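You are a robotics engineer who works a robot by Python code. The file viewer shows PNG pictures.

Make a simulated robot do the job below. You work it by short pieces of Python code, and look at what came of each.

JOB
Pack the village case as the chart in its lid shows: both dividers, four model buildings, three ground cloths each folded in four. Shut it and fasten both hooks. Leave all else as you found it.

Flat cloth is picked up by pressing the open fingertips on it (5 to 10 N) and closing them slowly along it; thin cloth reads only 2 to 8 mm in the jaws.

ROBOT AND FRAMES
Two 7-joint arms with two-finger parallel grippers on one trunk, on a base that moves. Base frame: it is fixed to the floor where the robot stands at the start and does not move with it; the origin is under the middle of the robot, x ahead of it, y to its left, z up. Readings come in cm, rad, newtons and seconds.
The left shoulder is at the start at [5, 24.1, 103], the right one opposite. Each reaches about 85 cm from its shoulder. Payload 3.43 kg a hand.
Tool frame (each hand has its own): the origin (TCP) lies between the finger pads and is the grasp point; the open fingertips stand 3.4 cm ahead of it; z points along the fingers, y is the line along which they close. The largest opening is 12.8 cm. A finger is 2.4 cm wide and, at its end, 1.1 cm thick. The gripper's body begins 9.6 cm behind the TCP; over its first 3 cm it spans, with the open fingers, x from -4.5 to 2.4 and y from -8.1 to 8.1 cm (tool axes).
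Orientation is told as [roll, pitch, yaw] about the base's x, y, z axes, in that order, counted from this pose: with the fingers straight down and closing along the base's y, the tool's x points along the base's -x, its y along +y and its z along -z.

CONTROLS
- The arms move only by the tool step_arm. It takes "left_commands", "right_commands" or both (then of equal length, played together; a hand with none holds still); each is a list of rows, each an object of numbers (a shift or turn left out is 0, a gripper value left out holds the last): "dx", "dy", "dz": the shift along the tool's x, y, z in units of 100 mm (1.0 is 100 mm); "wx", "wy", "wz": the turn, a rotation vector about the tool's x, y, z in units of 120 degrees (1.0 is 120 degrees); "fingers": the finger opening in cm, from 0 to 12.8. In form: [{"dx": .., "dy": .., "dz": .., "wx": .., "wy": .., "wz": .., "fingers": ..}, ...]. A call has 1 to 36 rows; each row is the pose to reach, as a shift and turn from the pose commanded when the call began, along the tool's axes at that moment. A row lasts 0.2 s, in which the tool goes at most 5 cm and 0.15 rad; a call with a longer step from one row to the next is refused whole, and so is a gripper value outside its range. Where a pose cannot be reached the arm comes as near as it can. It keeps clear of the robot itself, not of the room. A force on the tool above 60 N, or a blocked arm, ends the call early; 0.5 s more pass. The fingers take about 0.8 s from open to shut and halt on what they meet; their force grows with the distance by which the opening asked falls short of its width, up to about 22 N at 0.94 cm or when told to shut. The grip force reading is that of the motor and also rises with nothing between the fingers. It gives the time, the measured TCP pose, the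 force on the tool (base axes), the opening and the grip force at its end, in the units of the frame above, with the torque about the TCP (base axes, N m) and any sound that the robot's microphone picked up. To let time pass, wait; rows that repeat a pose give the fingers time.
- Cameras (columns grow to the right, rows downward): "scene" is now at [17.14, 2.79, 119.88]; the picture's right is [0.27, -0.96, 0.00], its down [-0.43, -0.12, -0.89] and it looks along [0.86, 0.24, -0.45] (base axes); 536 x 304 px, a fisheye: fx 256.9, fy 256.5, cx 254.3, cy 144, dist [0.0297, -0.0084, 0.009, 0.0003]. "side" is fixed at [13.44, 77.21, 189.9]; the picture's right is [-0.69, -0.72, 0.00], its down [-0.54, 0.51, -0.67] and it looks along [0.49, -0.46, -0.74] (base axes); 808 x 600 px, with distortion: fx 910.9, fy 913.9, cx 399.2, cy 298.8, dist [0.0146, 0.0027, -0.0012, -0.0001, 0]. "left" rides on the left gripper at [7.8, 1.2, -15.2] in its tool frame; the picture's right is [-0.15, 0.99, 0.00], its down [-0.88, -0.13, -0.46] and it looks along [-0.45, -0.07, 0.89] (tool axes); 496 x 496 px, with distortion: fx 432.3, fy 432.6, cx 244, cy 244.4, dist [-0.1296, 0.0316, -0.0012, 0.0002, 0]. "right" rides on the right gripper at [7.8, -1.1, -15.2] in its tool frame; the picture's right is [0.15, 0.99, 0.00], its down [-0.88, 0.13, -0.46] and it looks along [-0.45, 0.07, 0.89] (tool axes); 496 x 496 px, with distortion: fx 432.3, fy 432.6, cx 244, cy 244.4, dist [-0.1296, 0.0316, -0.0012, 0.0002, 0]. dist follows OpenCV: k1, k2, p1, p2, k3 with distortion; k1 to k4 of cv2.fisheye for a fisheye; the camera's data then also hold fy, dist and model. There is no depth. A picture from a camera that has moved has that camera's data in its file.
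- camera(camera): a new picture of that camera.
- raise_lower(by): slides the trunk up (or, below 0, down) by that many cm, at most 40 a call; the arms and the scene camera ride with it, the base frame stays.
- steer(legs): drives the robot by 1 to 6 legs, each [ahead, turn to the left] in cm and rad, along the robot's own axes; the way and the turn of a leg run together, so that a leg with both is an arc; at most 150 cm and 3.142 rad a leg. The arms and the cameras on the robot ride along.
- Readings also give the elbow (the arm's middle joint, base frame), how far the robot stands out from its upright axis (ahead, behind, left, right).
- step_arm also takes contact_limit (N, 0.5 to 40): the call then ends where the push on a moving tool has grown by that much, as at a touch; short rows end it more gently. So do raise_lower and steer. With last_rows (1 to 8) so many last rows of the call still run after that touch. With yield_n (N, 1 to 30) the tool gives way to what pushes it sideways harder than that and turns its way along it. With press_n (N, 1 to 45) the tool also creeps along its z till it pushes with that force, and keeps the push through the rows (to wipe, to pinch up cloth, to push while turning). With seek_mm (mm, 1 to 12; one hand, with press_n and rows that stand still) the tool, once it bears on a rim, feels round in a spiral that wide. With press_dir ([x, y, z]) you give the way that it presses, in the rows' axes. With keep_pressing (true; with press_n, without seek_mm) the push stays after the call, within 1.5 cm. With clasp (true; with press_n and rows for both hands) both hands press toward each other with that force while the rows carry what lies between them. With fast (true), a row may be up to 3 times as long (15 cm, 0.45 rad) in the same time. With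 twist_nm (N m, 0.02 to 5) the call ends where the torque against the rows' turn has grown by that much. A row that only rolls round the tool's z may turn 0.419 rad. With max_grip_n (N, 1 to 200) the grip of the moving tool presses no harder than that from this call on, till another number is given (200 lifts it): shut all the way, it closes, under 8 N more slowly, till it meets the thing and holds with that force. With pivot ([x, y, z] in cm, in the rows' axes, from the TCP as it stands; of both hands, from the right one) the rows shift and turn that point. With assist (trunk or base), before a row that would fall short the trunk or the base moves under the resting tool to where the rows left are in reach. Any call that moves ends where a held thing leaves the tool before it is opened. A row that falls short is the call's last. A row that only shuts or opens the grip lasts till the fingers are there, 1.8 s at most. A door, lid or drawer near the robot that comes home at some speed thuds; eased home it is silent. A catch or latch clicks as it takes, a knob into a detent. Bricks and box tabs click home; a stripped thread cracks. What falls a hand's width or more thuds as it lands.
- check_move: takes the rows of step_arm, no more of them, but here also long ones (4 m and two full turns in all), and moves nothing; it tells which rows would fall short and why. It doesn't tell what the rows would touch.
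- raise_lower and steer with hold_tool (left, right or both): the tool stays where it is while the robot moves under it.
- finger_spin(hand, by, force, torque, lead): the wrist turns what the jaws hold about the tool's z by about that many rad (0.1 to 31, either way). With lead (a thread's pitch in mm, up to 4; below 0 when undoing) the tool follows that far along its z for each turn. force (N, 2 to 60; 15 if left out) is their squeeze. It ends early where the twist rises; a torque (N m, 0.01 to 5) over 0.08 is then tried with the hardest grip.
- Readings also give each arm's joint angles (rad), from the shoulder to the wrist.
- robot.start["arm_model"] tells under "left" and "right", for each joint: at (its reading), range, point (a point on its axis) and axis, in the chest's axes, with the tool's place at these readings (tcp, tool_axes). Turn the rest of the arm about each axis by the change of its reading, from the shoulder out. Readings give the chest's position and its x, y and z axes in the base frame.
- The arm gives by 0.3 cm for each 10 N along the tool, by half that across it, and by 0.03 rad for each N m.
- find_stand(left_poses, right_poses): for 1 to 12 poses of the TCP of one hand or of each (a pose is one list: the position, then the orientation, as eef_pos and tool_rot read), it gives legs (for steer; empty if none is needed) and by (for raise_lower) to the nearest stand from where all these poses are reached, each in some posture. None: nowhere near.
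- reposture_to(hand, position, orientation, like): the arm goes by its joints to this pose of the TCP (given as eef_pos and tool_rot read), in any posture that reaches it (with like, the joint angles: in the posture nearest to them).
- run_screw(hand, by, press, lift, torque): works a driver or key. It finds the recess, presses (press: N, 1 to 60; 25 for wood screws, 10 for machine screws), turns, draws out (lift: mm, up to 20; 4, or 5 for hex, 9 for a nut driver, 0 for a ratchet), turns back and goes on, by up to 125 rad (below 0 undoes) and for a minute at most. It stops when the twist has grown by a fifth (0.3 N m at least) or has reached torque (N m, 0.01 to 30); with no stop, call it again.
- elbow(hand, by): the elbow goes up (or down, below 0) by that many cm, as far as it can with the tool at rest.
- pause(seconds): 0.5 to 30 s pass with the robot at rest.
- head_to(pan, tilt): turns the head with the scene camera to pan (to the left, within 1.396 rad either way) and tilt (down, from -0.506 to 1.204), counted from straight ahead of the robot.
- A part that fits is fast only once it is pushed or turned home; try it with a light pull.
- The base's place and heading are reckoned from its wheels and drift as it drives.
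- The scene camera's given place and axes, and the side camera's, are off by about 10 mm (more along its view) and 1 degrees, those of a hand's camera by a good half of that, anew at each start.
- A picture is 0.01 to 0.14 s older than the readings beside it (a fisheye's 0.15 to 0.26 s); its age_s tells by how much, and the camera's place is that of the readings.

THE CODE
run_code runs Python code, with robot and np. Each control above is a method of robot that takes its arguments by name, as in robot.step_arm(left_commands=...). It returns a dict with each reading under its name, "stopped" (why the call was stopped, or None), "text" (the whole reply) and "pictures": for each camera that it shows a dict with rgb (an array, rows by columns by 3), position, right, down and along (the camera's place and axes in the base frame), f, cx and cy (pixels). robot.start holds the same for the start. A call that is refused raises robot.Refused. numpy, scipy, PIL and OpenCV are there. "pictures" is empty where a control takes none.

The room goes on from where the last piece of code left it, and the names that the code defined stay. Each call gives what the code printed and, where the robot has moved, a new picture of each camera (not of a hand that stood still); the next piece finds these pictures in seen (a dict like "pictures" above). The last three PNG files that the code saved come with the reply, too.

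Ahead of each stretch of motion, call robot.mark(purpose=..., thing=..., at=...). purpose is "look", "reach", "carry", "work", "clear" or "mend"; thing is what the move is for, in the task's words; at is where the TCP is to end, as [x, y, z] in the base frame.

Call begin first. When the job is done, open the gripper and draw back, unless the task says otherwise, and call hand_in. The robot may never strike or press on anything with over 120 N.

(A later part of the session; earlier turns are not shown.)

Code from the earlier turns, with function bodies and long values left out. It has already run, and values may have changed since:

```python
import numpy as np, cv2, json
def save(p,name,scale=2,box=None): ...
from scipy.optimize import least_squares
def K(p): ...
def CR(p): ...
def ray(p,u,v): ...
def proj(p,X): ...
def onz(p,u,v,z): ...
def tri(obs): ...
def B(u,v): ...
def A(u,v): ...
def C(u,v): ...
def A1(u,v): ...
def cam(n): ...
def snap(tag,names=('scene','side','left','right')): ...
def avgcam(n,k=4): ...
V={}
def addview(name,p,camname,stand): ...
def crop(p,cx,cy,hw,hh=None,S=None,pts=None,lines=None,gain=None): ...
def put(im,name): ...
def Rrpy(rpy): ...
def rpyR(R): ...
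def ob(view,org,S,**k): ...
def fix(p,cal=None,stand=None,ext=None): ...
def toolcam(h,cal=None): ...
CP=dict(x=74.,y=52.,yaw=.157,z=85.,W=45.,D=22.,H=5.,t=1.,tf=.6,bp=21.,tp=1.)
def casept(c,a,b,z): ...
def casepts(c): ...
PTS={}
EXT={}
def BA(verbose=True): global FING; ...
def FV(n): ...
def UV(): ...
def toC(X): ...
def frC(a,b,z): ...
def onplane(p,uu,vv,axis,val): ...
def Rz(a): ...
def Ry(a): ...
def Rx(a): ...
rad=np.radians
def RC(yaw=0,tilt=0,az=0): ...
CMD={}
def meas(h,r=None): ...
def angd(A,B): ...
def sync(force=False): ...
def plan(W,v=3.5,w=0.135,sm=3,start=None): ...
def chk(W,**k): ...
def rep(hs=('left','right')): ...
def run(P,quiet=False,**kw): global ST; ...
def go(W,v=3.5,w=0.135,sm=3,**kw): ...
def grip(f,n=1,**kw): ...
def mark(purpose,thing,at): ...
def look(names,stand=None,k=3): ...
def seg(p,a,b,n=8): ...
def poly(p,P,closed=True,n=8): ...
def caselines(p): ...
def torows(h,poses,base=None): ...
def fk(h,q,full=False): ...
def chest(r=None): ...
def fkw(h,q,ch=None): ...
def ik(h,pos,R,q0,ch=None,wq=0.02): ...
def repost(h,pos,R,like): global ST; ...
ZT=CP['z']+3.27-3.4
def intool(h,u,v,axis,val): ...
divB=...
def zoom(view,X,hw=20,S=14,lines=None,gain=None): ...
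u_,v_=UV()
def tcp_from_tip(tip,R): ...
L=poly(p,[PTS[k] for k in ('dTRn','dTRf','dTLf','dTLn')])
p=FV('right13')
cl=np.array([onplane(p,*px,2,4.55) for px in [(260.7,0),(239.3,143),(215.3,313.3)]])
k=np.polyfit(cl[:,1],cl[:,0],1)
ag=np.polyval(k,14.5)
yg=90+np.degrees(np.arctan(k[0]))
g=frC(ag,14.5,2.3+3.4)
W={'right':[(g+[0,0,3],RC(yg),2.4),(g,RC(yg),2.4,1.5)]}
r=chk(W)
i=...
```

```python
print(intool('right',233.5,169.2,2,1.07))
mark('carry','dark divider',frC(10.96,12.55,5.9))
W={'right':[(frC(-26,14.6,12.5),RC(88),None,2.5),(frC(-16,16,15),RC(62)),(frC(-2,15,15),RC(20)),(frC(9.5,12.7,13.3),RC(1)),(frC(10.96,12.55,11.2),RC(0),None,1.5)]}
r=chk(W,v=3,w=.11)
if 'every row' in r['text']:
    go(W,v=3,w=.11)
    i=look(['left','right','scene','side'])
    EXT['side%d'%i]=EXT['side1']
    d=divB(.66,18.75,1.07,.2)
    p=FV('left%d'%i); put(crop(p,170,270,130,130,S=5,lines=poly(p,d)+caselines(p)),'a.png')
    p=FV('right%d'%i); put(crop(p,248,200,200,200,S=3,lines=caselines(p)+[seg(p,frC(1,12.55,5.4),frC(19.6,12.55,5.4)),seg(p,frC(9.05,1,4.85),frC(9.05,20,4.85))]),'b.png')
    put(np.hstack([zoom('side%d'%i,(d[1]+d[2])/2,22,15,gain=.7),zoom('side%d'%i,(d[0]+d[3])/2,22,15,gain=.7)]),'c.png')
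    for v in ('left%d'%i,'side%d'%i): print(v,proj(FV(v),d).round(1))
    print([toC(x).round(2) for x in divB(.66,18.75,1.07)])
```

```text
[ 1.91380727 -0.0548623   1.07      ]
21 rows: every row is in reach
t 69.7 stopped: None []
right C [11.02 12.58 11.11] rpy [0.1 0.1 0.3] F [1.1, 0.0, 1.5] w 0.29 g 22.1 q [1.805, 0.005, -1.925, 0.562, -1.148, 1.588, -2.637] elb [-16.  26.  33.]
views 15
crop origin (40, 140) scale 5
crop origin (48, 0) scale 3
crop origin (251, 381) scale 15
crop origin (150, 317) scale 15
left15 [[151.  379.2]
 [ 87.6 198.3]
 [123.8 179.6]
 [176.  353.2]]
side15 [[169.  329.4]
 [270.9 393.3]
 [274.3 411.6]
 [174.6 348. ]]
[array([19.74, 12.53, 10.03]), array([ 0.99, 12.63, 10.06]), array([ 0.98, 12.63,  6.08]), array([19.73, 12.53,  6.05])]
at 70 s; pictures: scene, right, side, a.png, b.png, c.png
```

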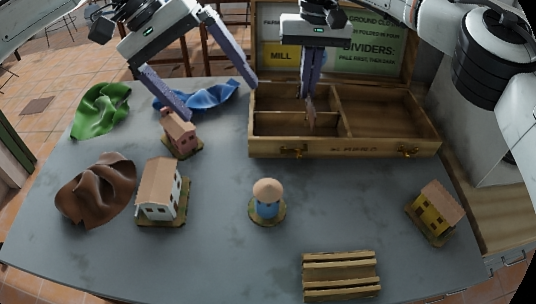

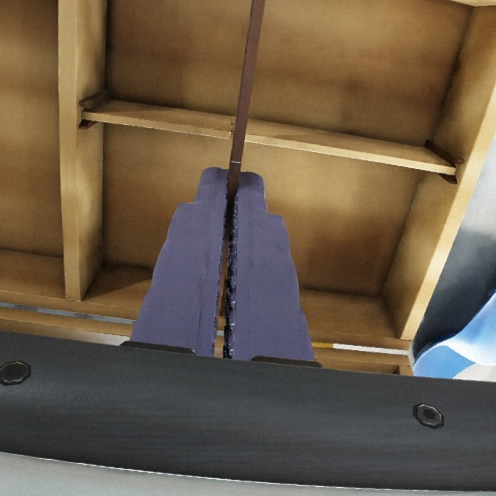

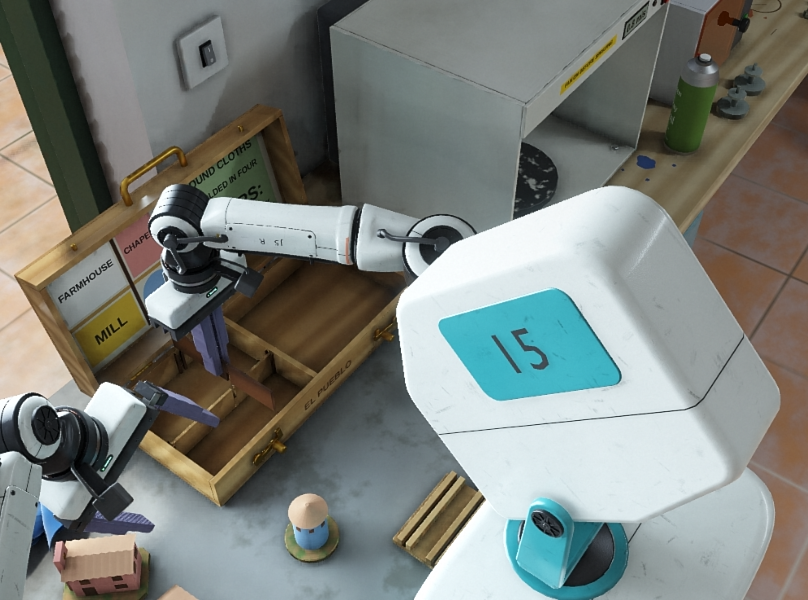

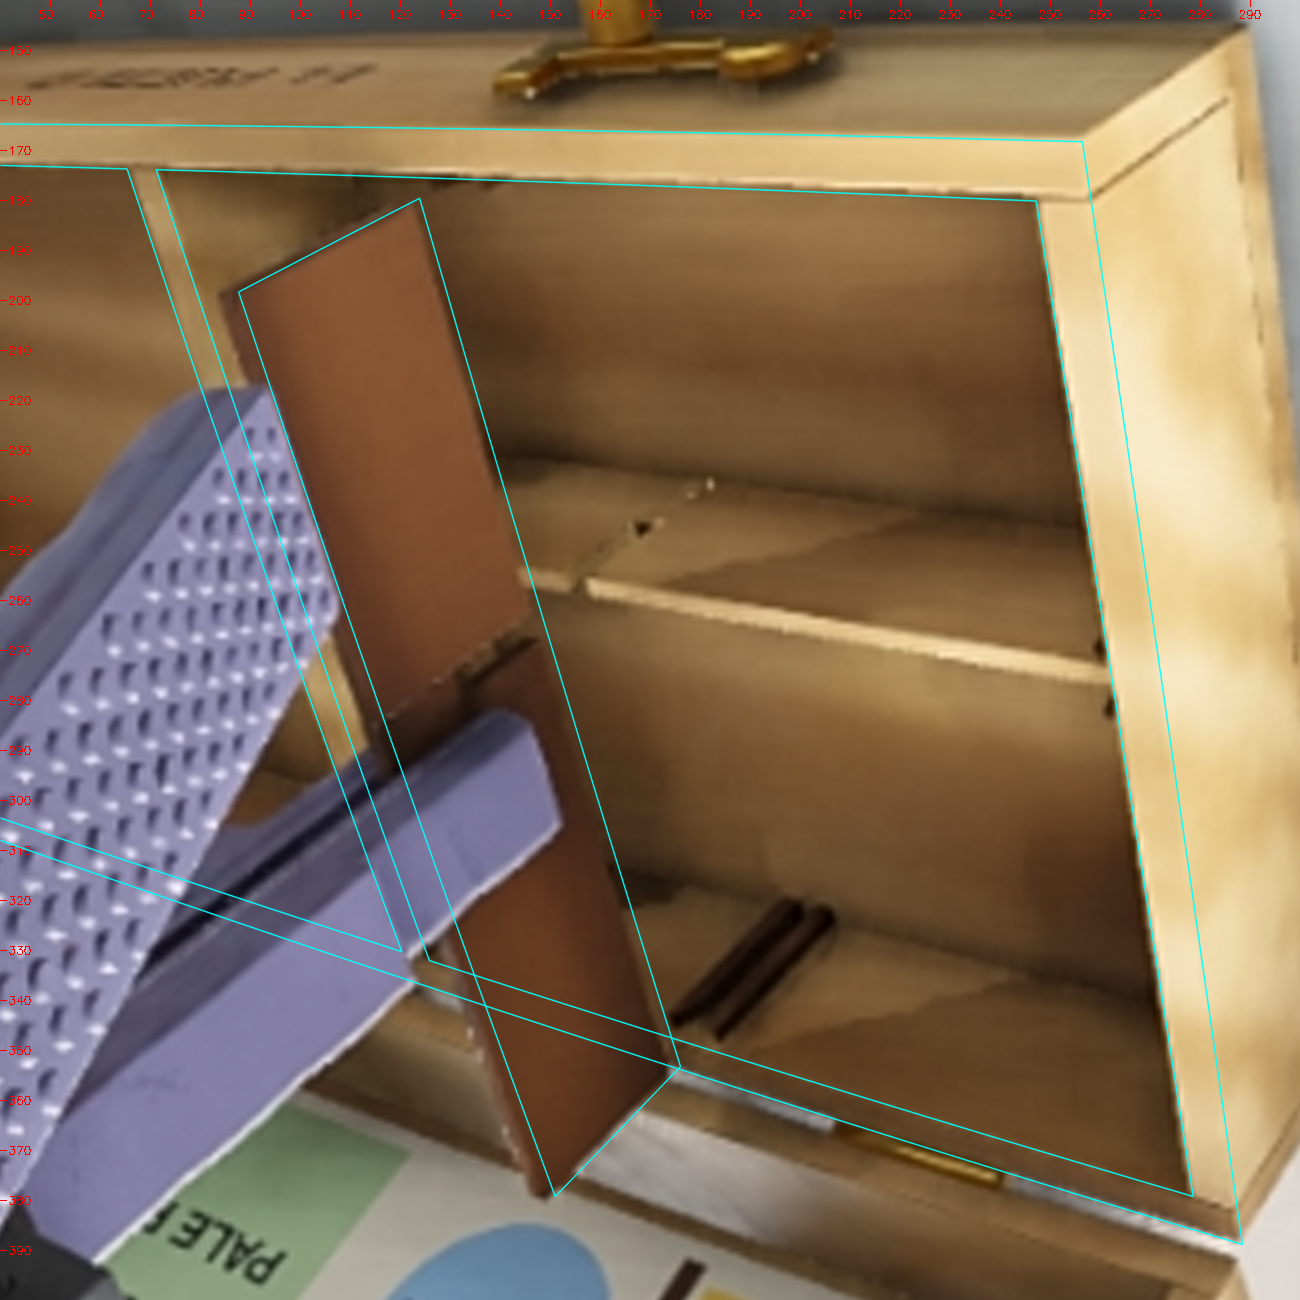

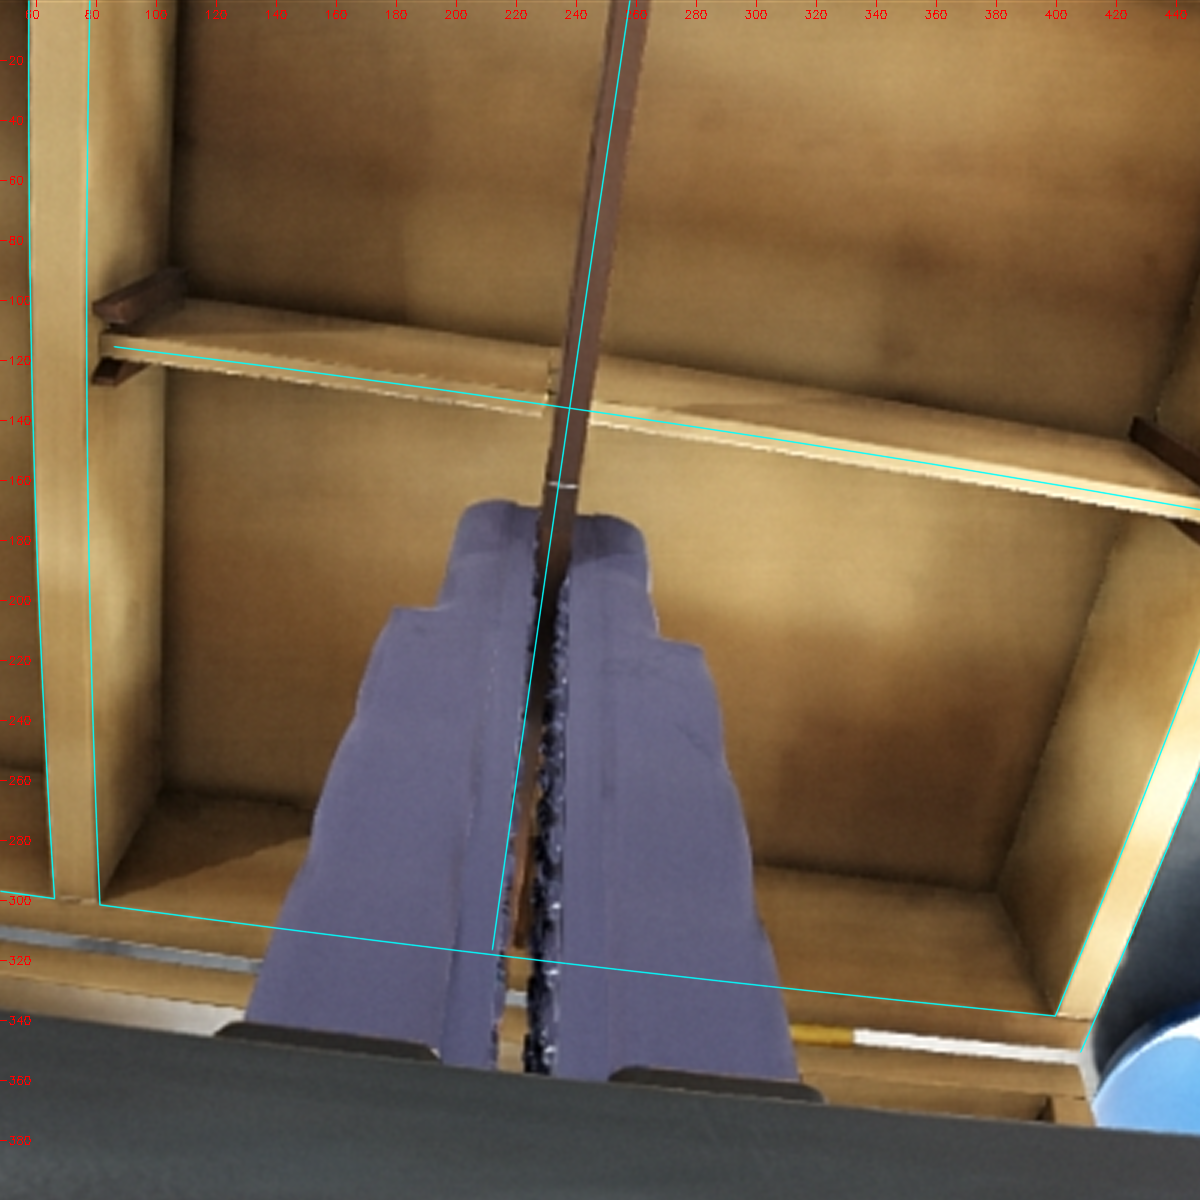

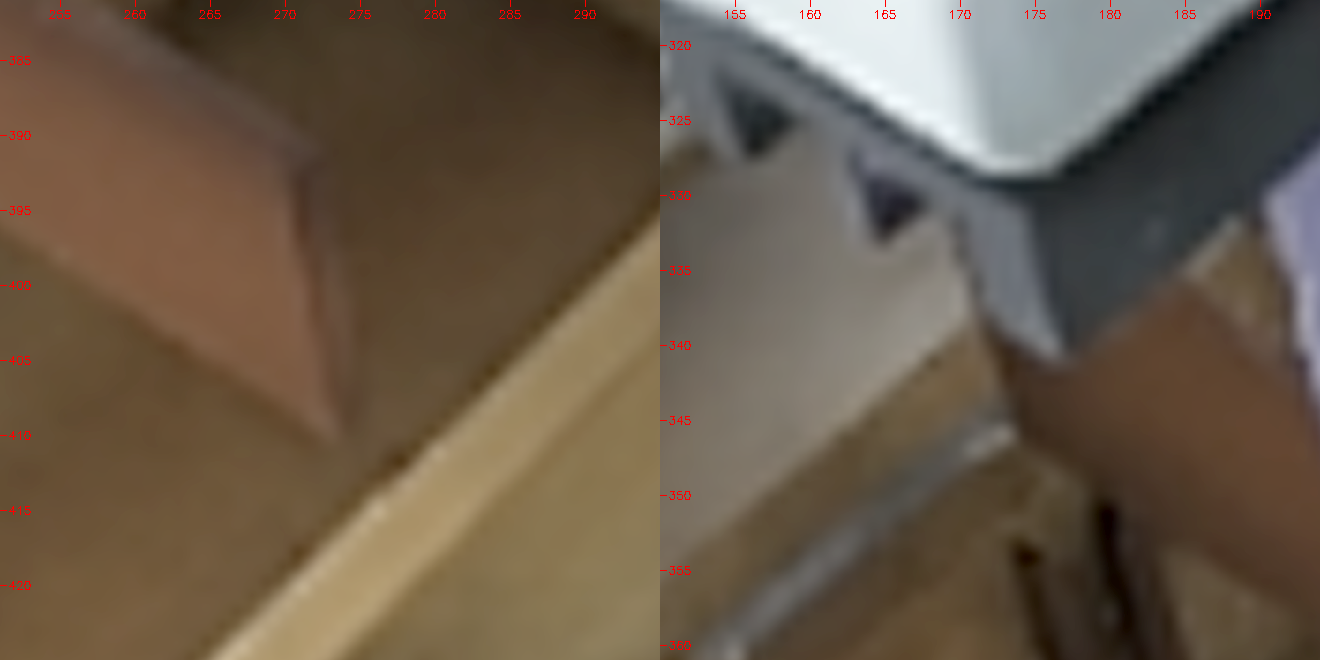

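```python
p0=CMD['right'][0]; R0=CMD['right'][1]
mark('work','dark divider',frC(10.92,12.57,5.85))
zs=list(np.arange(.2,1.5,.2))+list(np.arange(1.7,4.9,.35))+[5.0,5.15,5.3,5.45,5.6,5.75]
run({'right':[(p0-u_*.08-[0,0,z],R0,None) for z in zs]},contact_limit=7)
i=look(['left','right','scene','side'])
put(crop(V['left%d'%i],170,270,130,130,S=5,gain=.8),'a.png')
```

```text
t 74.6 stopped: None []
right C [10.95 12.6   5.69] rpy [ 0.1 -0.  -0.2] F [1.4, -1.1, 7.4] w 0.29 g 21.5 q [1.728, 0.035, -1.941, 0.635, -1.182, 1.487, -2.594] elb [-16.  27.  31.]
views 16
crop origin (40, 140) scale 5
at 75 s; pictures: scene, right, side, a.png
```

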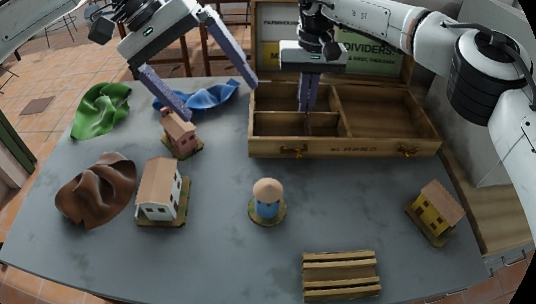

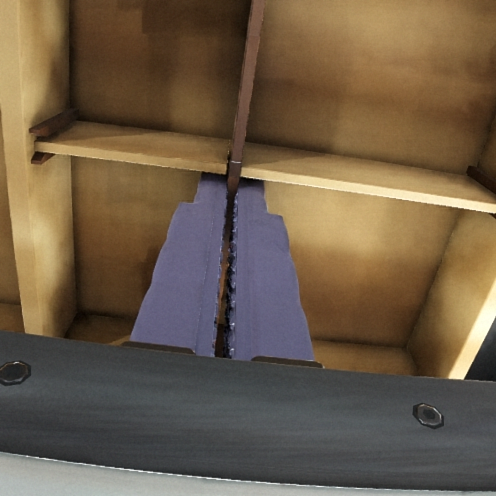

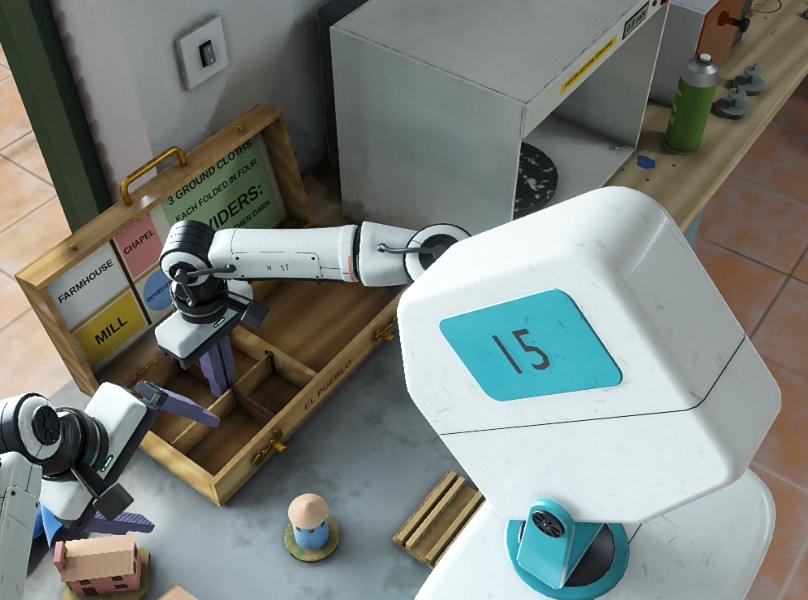

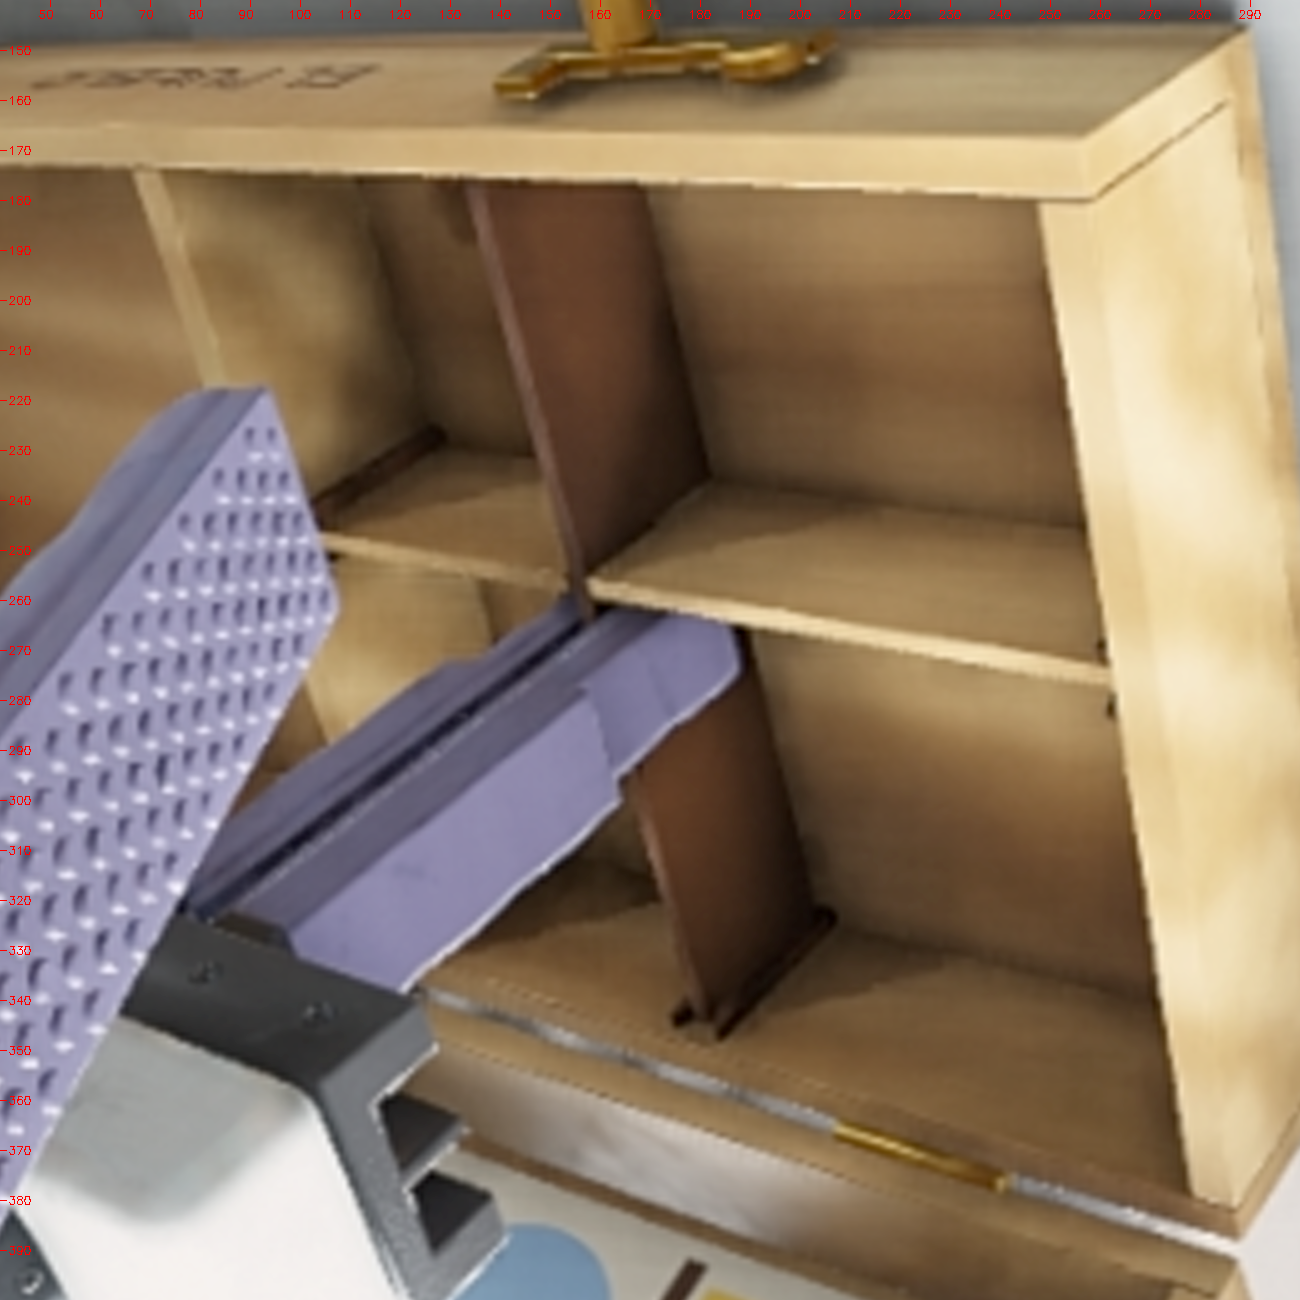

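```python
def P_(view,org,S,px,z): return onplane(FV(view),org[0]+px[0]/S,org[1]+px[1]/S,2,z)
for k in PTS:
    if k[0] in 'mfc' and k!='chX' or k=='apex': print(k,toC(PTS[k]).round(2))
print('mwall via left0',toC(tri([(FV('left0'),50+206/4,190+658/4),(FV('left1'),80+183/4,145+613/4),(FV('right5'),0,0)][:2])[0]))
print('farm plate L2',[P_('left2',(10,30),4,px,.33).round(2) for px in [(205,233),(520,153),(567,180),(667,542),(646,581)]])
print('farm plate R2',[P_('right2',(244,10),6,px,.33).round(2) for px in [(1115,168),(1058,212),(950,712),(990,760)]])
print('chapel plate',[P_('left2',(10,30),4,px,.33).round(2) for px in [(453,793),(500,784),(746,938),(753,975)]])
print('mill plate',[P_('right6',(44,0),3,px,.33).round(2) for px in [(243,168),(299,184),(483,492),(46,294),(40,345)]])
print('mill plate l0',[P_('left0',(50,190),4,px,.33).round(2) for px in [(160,592),(210,592),(492,795),(490,828),(43,712)]])
put(crop(V['side1'],110,560,70,40,S=10),'a.png')
put(crop(V['right10'],350,150,80,80,S=7),'b.png')
```

```text
apex [-12.45   3.73   7.99]
mw1 [-18.57  34.42   2.13]
mw2 [-18.51  34.47   4.29]
mdoor [-14.94  32.65   1.71]
mw3 [-14.98  32.64   4.4 ]
mwallc [-20.57  35.01   1.34]
mRa [-20.88  35.01   6.13]
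mRb [-13.01  31.18   6.14]
mRc [-10.64  35.97   6.18]
mRd [-18.49  39.85   6.1 ]
mgw [-18.99  38.18   4.12]
fw1 [-13.38 -12.42   4.78]
fdoor [-13.36 -12.45   1.83]
fw2 [ -8.97 -12.67   2.32]
fw3 [ -8.98 -12.64   4.85]
fwallN [-15.48 -12.49   0.49]
fRa [-15.86 -11.77   6.68]
fRb [ -6.37 -12.36   6.74]
fRc [ -6.7  -18.3    6.75]
fridgeF [ -6.57 -15.34   7.62]
fRd [-16.23 -17.74   6.66]
cRd [ -0.87 -14.16   5.74]
cridgeN [  0.85 -12.33   6.72]
cRc [  4.92 -19.7    5.66]
mwall via left0 [-20.35028217  35.20413814   1.03251521]
farm plate L2 [array([-16.48, -11.38,   0.33]), array([-16.89, -19.51,   0.33]), array([-16.09, -20.47,   0.33]), array([ -6.98, -20.94,   0.33]), array([ -6.04, -20.18,   0.33])]
farm plate R2 [array([-16.52, -11.61,   0.33]), array([-15.6 , -10.76,   0.33]), array([ -6.37, -11.25,   0.33]), array([ -5.58, -12.32,   0.33])]
chapel plate [array([ -0.9 , -13.48,   0.33]), array([ -0.97, -14.86,   0.33]), array([  4.82, -20.62,   0.33]), array([  6.07, -20.57,   0.33])]
mill plate [array([-22.29,  35.66,   0.33]), array([-21.83,  34.38,   0.33]), array([-13.57,  30.39,   0.33]), array([-19.81,  40.72,   0.33]), array([-18.63,  41.09,   0.33])]
mill plate l0 [array([-22.14,  35.84,   0.33]), array([-21.79,  34.61,   0.33]), array([-13.36,  30.47,   0.33]), array([-12.21,  31.01,   0.33]), array([-19.33,  40.89,   0.33])]
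crop origin (40, 520) scale 10
crop origin (270, 70) scale 7
at 75 s; pictures: a.png, b.png
```

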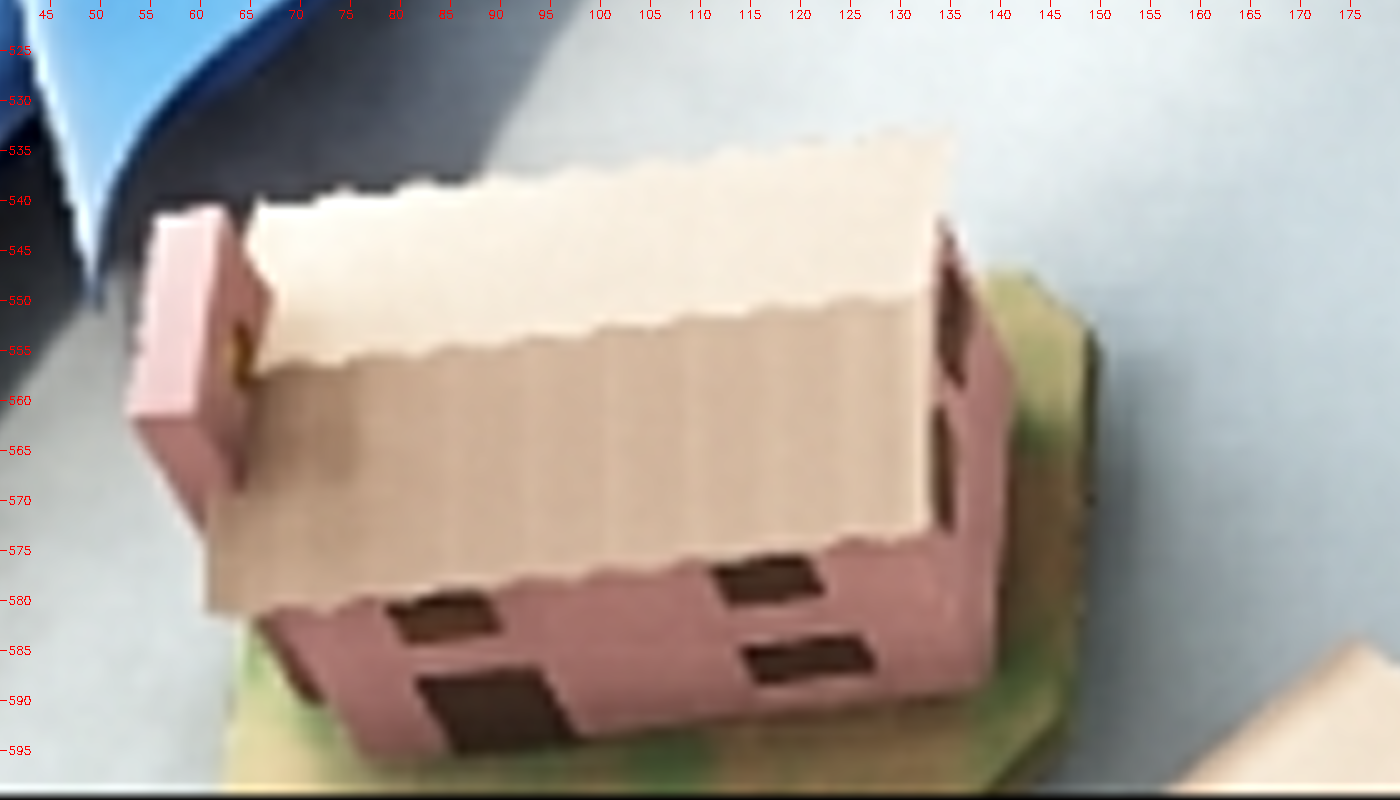

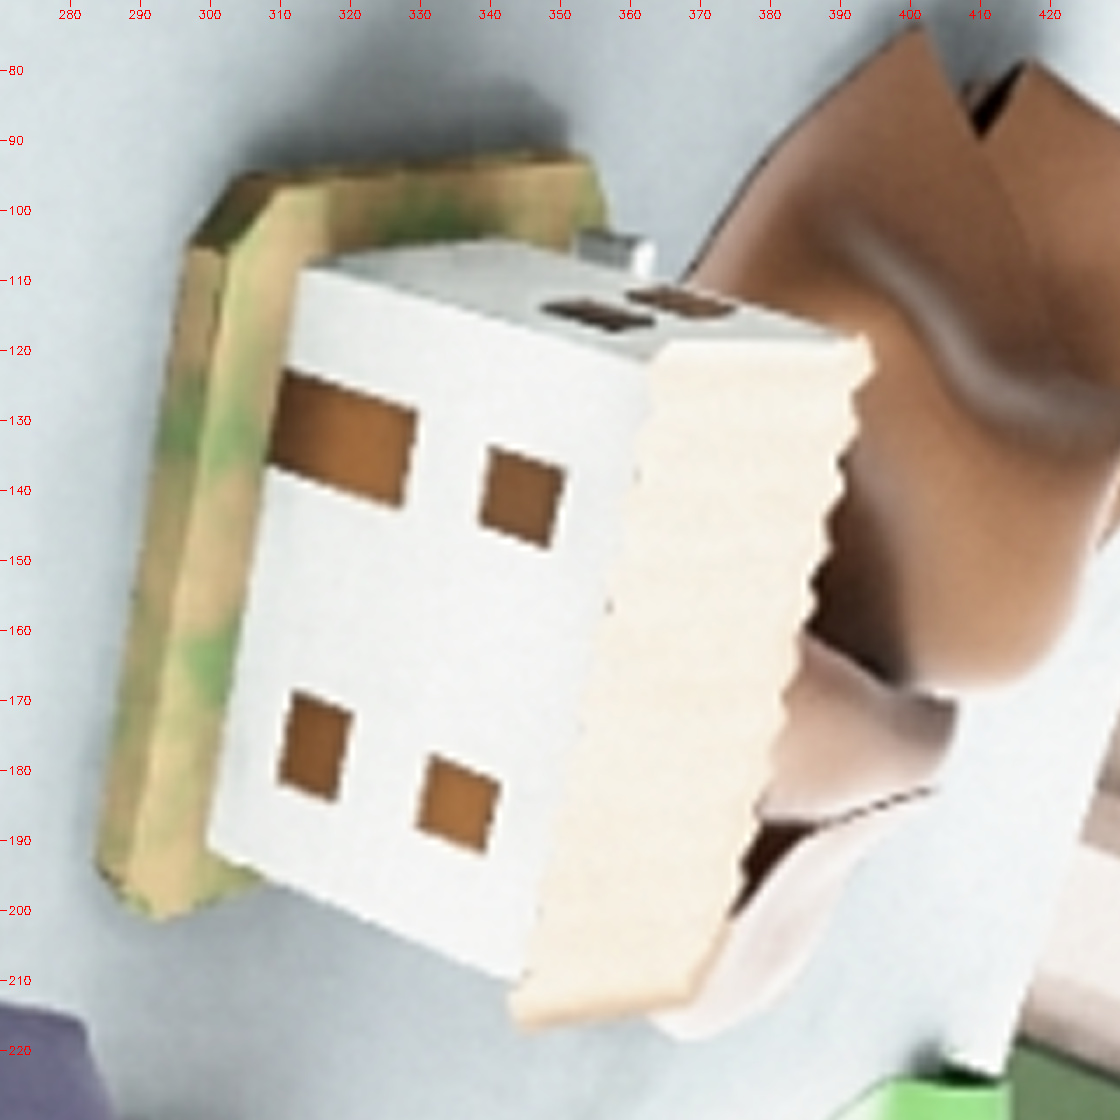

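```python
def bpts(m):
    a,b,yaw,L,Wd,ch,zp,rx,ry,rl,rw,ze,zr=m
    e=np.array([np.cos(yaw),-np.sin(yaw),0]); f=np.array([-np.sin(yaw),-np.cos(yaw),0])  # along ridge, to its left (in a,b)
    Q=lambda x,y,z: frC(*(np.array([a,b,z])+x*e+y*f))
    d={}
    for sx,n1 in((-1,'N'),(1,'F')):
        for sy,n2 in((-1,'R'),(1,'L')):
            d[n1+n2+'1']=Q(sx*L/2,sy*(Wd/2-ch),zp); d[n1+n2+'2']=Q(sx*(L/2-ch),sy*Wd/2,zp)
            d['r'+n1+n2]=Q(rx+sx*rl/2,ry+sy*rw/2,ze)
        d['r'+n1]=Q(rx+sx*rl/2,ry,zr)
    return d
def bfit(m0,obs):
    O=[(FV(v),k,o[0]+px[0]/S,o[1]+px[1]/S) for v,o,S,d in obs for k,px in d.items()]
    def f(m):
        d=bpts(m); return np.concatenate([proj(p,d[k])[0]-[u,v] for p,k,u,v in O]+[(m-m0)*.2])
    so=least_squares(f,np.array(m0,float),loss='soft_l1'); m=so.x.copy()
    print(dict(zip('a b yaw L W ch zp rx ry rl rw ze zr'.split(),np.r_[m[:2],np.degrees(m[2]),m[3:]].round(2).tolist())),'rms',np.sqrt(np.mean(so.fun[:-13]**2)).round(2)); return m
farm=bfit([-11.3,-16,.06,10.5,9.4,.9,.7,0,-.9,9.5,6,6.7,7.6],[
 ('left2',(10,30),4,dict(NR1=(205,233),NL1=(520,153),NL2=(567,180),FL2=(667,542),FL1=(646,581),rNR=(116,301),rFR=(275,708),rFL=(515,657),rNL=(377,229),rF=(382,698))),
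 ('right2',(244,10),6,dict(NR1=(1115,168),NR2=(1058,212),FR2=(950,712),FR1=(990,760),rNR=(1271,220),rFR=(1132,803),rFL=(1448,840),rF=(1316,830))),
 ('right10',(270,70),7,dict(NR1=(278,189),NR2=(226,250),FR2=(133,877),FR1=(160,920),NL1=(588,163),rNR=(668,340),rN=(866,338),rFR=(519,1028),rF=(697,1003)))])
mill=bfit([-16.5,35.7,.47,10.5,7,.9,.7,.7,0,8.7,5.3,6.15,7.1],[
 ('right6',(44,0),3,dict(NL1=(243,168),NL2=(299,184),FL2=(483,492),NR1=(46,294),NR2=(40,345),rNL=(289,250),rNR=(68,393),rFL=(498,587),rN=(177,330))),
 ('left0',(50,190),4,dict(NL1=(160,592),NL2=(210,592),FL2=(492,795),FL1=(490,828),NR1=(43,712),rNL=(140,795),rNR=(12,900))),
 ('left1',(80,145),4,dict(rNL=(138,704),rFL=(374,882),rFR=(257,974),rNR=(22,802),NL1=(143,556),NL2=(182,556),FL2=(418,740),FL1=(414,768))),
 ('right1',(284,140),5,dict(rNR=(317,660),rFR=(436,921),rF=(545,903),rN=(428,636),NR1=(243,503),NR2=(224,543)))])
chap=bfit([4,-14.5,.77,9.4,6.5,.9,.7,0,0,8.2,5,5.7,6.7],[
 ('left2',(10,30),4,dict(NL1=(453,793),NL2=(500,784),FL2=(746,938),FL1=(753,975),rNL=(425,884),rN=(365,972),rFL=(692,1047))),
 ('side1',(40,520),10,dict(rNL=(933,533),rN=(928,294),rNR=(953,128),rFL=(208,612),rFR=(258,201),NR2=(1020,272),NR1=(1087,328),NL1=(1063,705))),
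 ('scene2',(100,75),7,dict(rNL=(531,456),rN=(598,390),rFL=(411,318),rNR=(676,373)))])
p=FV('right2'); c=[onplane(p,244+x/6,10+y/6,2,.7) for x,y in [(58,280),(262,58),(245,463),(105,135),(130,412),(395,130)]]
c=np.array(c)[:,:2]; so=least_squares(lambda x:np.linalg.norm(c-x[:2],axis=1)-x[2],[-12.4,3.7,3.2]); print('dove plate',so.x,so.fun.round(2))
obsd=[(p,[(244+x/6,10+y/6) for x,y in [(134,290),(295,123),(440,280),(285,444),(180,172),(400,175),(390,400),(172,395)]]),(FV('left6'),[(x/3,y/3) for x,y in [(777,750),(875,661),(974,745),(872,837),(805,685),(945,688)]])]
so=least_squares(lambda x:np.array([np.linalg.norm(onplane(pp,u,v,2,x[3])[:2]-x[:2])-x[2] for pp,L in obsd for u,v in L]),[-12.4,3.7,2.1,6]); print('dove roof',so.x,so.fun.round(2))
```

```text
{'a': -11.32, 'b': -15.86, 'yaw': 3.22, 'L': 10.85, 'W': 9.82, 'ch': 0.87, 'zp': 0.59, 'rx': -0.07, 'ry': -0.79, 'rl': 9.57, 'rw': 5.99, 'ze': 6.74, 'zr': 7.83} rms 0.54
{'a': -16.14, 'b': 35.75, 'yaw': 26.12, 'L': 10.98, 'W': 7.35, 'ch': 0.88, 'zp': 0.56, 'rx': 0.47, 'ry': 0.03, 'rl': 8.78, 'rw': 5.39, 'ze': 6.11, 'zr': 7.03} rms 0.56
{'a': 4.08, 'b': -15.42, 'yaw': 44.23, 'L': 9.89, 'W': 6.74, 'ch': 0.9, 'zp': 0.76, 'rx': -0.4, 'ry': 0.01, 'rl': 8.09, 'rw': 5.13, 'ze': 5.79, 'zr': 6.63} rms 0.49
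dove plate [-12.37947351   3.69821105   3.40634088] [ 0.03  0.04  0.06 -0.01 -0.08 -0.04]
dove roof [-12.33453682   3.65549678   2.4354731    6.32623857] [-0.02  0.02  0.01 -0.02  0.   -0.01  0.01 -0.   -0.04  0.    0.01  0.02
  0.08 -0.07]
at 75 s; pictures: none, as the robot has not moved
```

```python
ZO=ZT-CP['z']; print(ZO)
def bloc(m,x,y,z):
    a,b,yaw=m[:3]; e=np.array([np.cos(yaw),-np.sin(yaw),0]); f=np.array([-np.sin(yaw),-np.cos(yaw),0]); return frC(*(np.array([a,b,z])+x*e+y*f))
def placed(m,G,a,b,yawdeg,dz):
    R=Rz(rad(yawdeg)-m[2]); return frC(a,b,dz)+R@(G[0]-frC(m[0],m[1],0)),R@G[1]
fy=np.degrees(farm[2])-90; Rf=RC(fy,25,fy); Gf=(bloc(farm,farm[7],farm[8],7.5)-1.6*Rf[:,2],Rf)
my=np.degrees(mill[2])-90; Rm=RC(my); Gm=(bloc(mill,mill[7],mill[8],6.75)-1.7*Rm[:,2],Rm)
Pf=placed(farm,Gf,14.48,6.63,90,1.02); Pm=placed(mill,Gm,4.87,6.63,90,1.02)
print(toC(Gf[0]),toC(Pf[0]),toC(Gm[0]),toC(Pm[0]))
up=lambda z:np.array([0,0,z])
chk({'left':[(Gf[0]+up(7),Rf),(Gf[0],Rf),(Gf[0]+up(9),Rf),(Pf[0]+up(8),Pf[1]),Pf],'right':[(frC(10,13,14),None),(frC(-5,30,16),None),(Gm[0]+up(7),Rm),Gm,(None,None)]})
mark('clear','dark divider',frC(11,12.6,12))
grip({'right':2.4})
mark('reach','farmhouse (left hand) and mill (right hand)',Gf[0])
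go({'right':[(frC(10.5,12.6,12.5),None,2.6,2.5),(frC(-5,27,16),RC(-35),9),(Gm[0]+up(6),Rm,11.2)],
    'left':[(frC(-2,-8,18),RC(-10,30,-90)),(frC(-8,-14,17),RC(-55,27,-90),12.2),(Gf[0]+up(6),Rf,12.0)]})
i=look(['left','right','scene'])
def blines(p,m,T=None):
    d=bpts(m)
    if T is not None: d={k:T(v) for k,v in d.items()}
    return poly(p,[d[k] for k in 'NR1 NL1 NL2 FL2 FL1 FR1 FR2 NR2'.split()])+poly(p,[d[k] for k in 'rNR rN rNL rFL rF rFR'.split()])+[seg(p,d['rN'],d['rF'])]
p=FV('left%d'%i); put(crop(p,248,220,200,200,S=3,lines=blines(p,farm)+blines(p,chap)),'a.png')
p=FV('right%d'%i); put(crop(p,248,200,200,200,S=3,lines=blines(p,mill)),'b.png')
```

```text
-0.21214936727689349
[-11.3840037  -15.74643804   8.95009246] [14.59158186  6.69919725  9.97009246] [-15.72923309  35.51149888   8.45      ] [4.83716039 6.15958433 9.47      ]
42 rows: every row is in reach
t 75.8 stopped: None []
right C [10.94 12.61  5.69] rpy [ 0.   0.  -0.2] F [1.3, -1.7, 1.6] w 2.41 g 0.1 q [1.73, 0.037, -1.941, 0.641, -1.183, 1.487, -2.59] elb [-16.  27.  31.]
t 79.4 stopped: None []
right C [-15.69  35.46  14.38] rpy [  0.2   0.1 -63.9] F [0.6, 1.8, 0.8] w 11.09 g 0.1 q [2.391, 1.23, -2.112, 2.107, -1.23, 1.649, -1.218] elb [-38.  56.  35.]
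left C [-11.21 -15.8   14.92] rpy [ -0.2 -25.1 -87. ] F [0.4, -0.9, -0.5] w 12.17 g 0.2 q [1.705, 1.119, -1.408, 2.018, 1.991, -1.433, -0.576] elb [-31. -48.  29.]
views 17
crop origin (48, 20) scale 3
crop origin (48, 0) scale 3
at 79 s; pictures: scene, right, left, side, a.png, b.png
```

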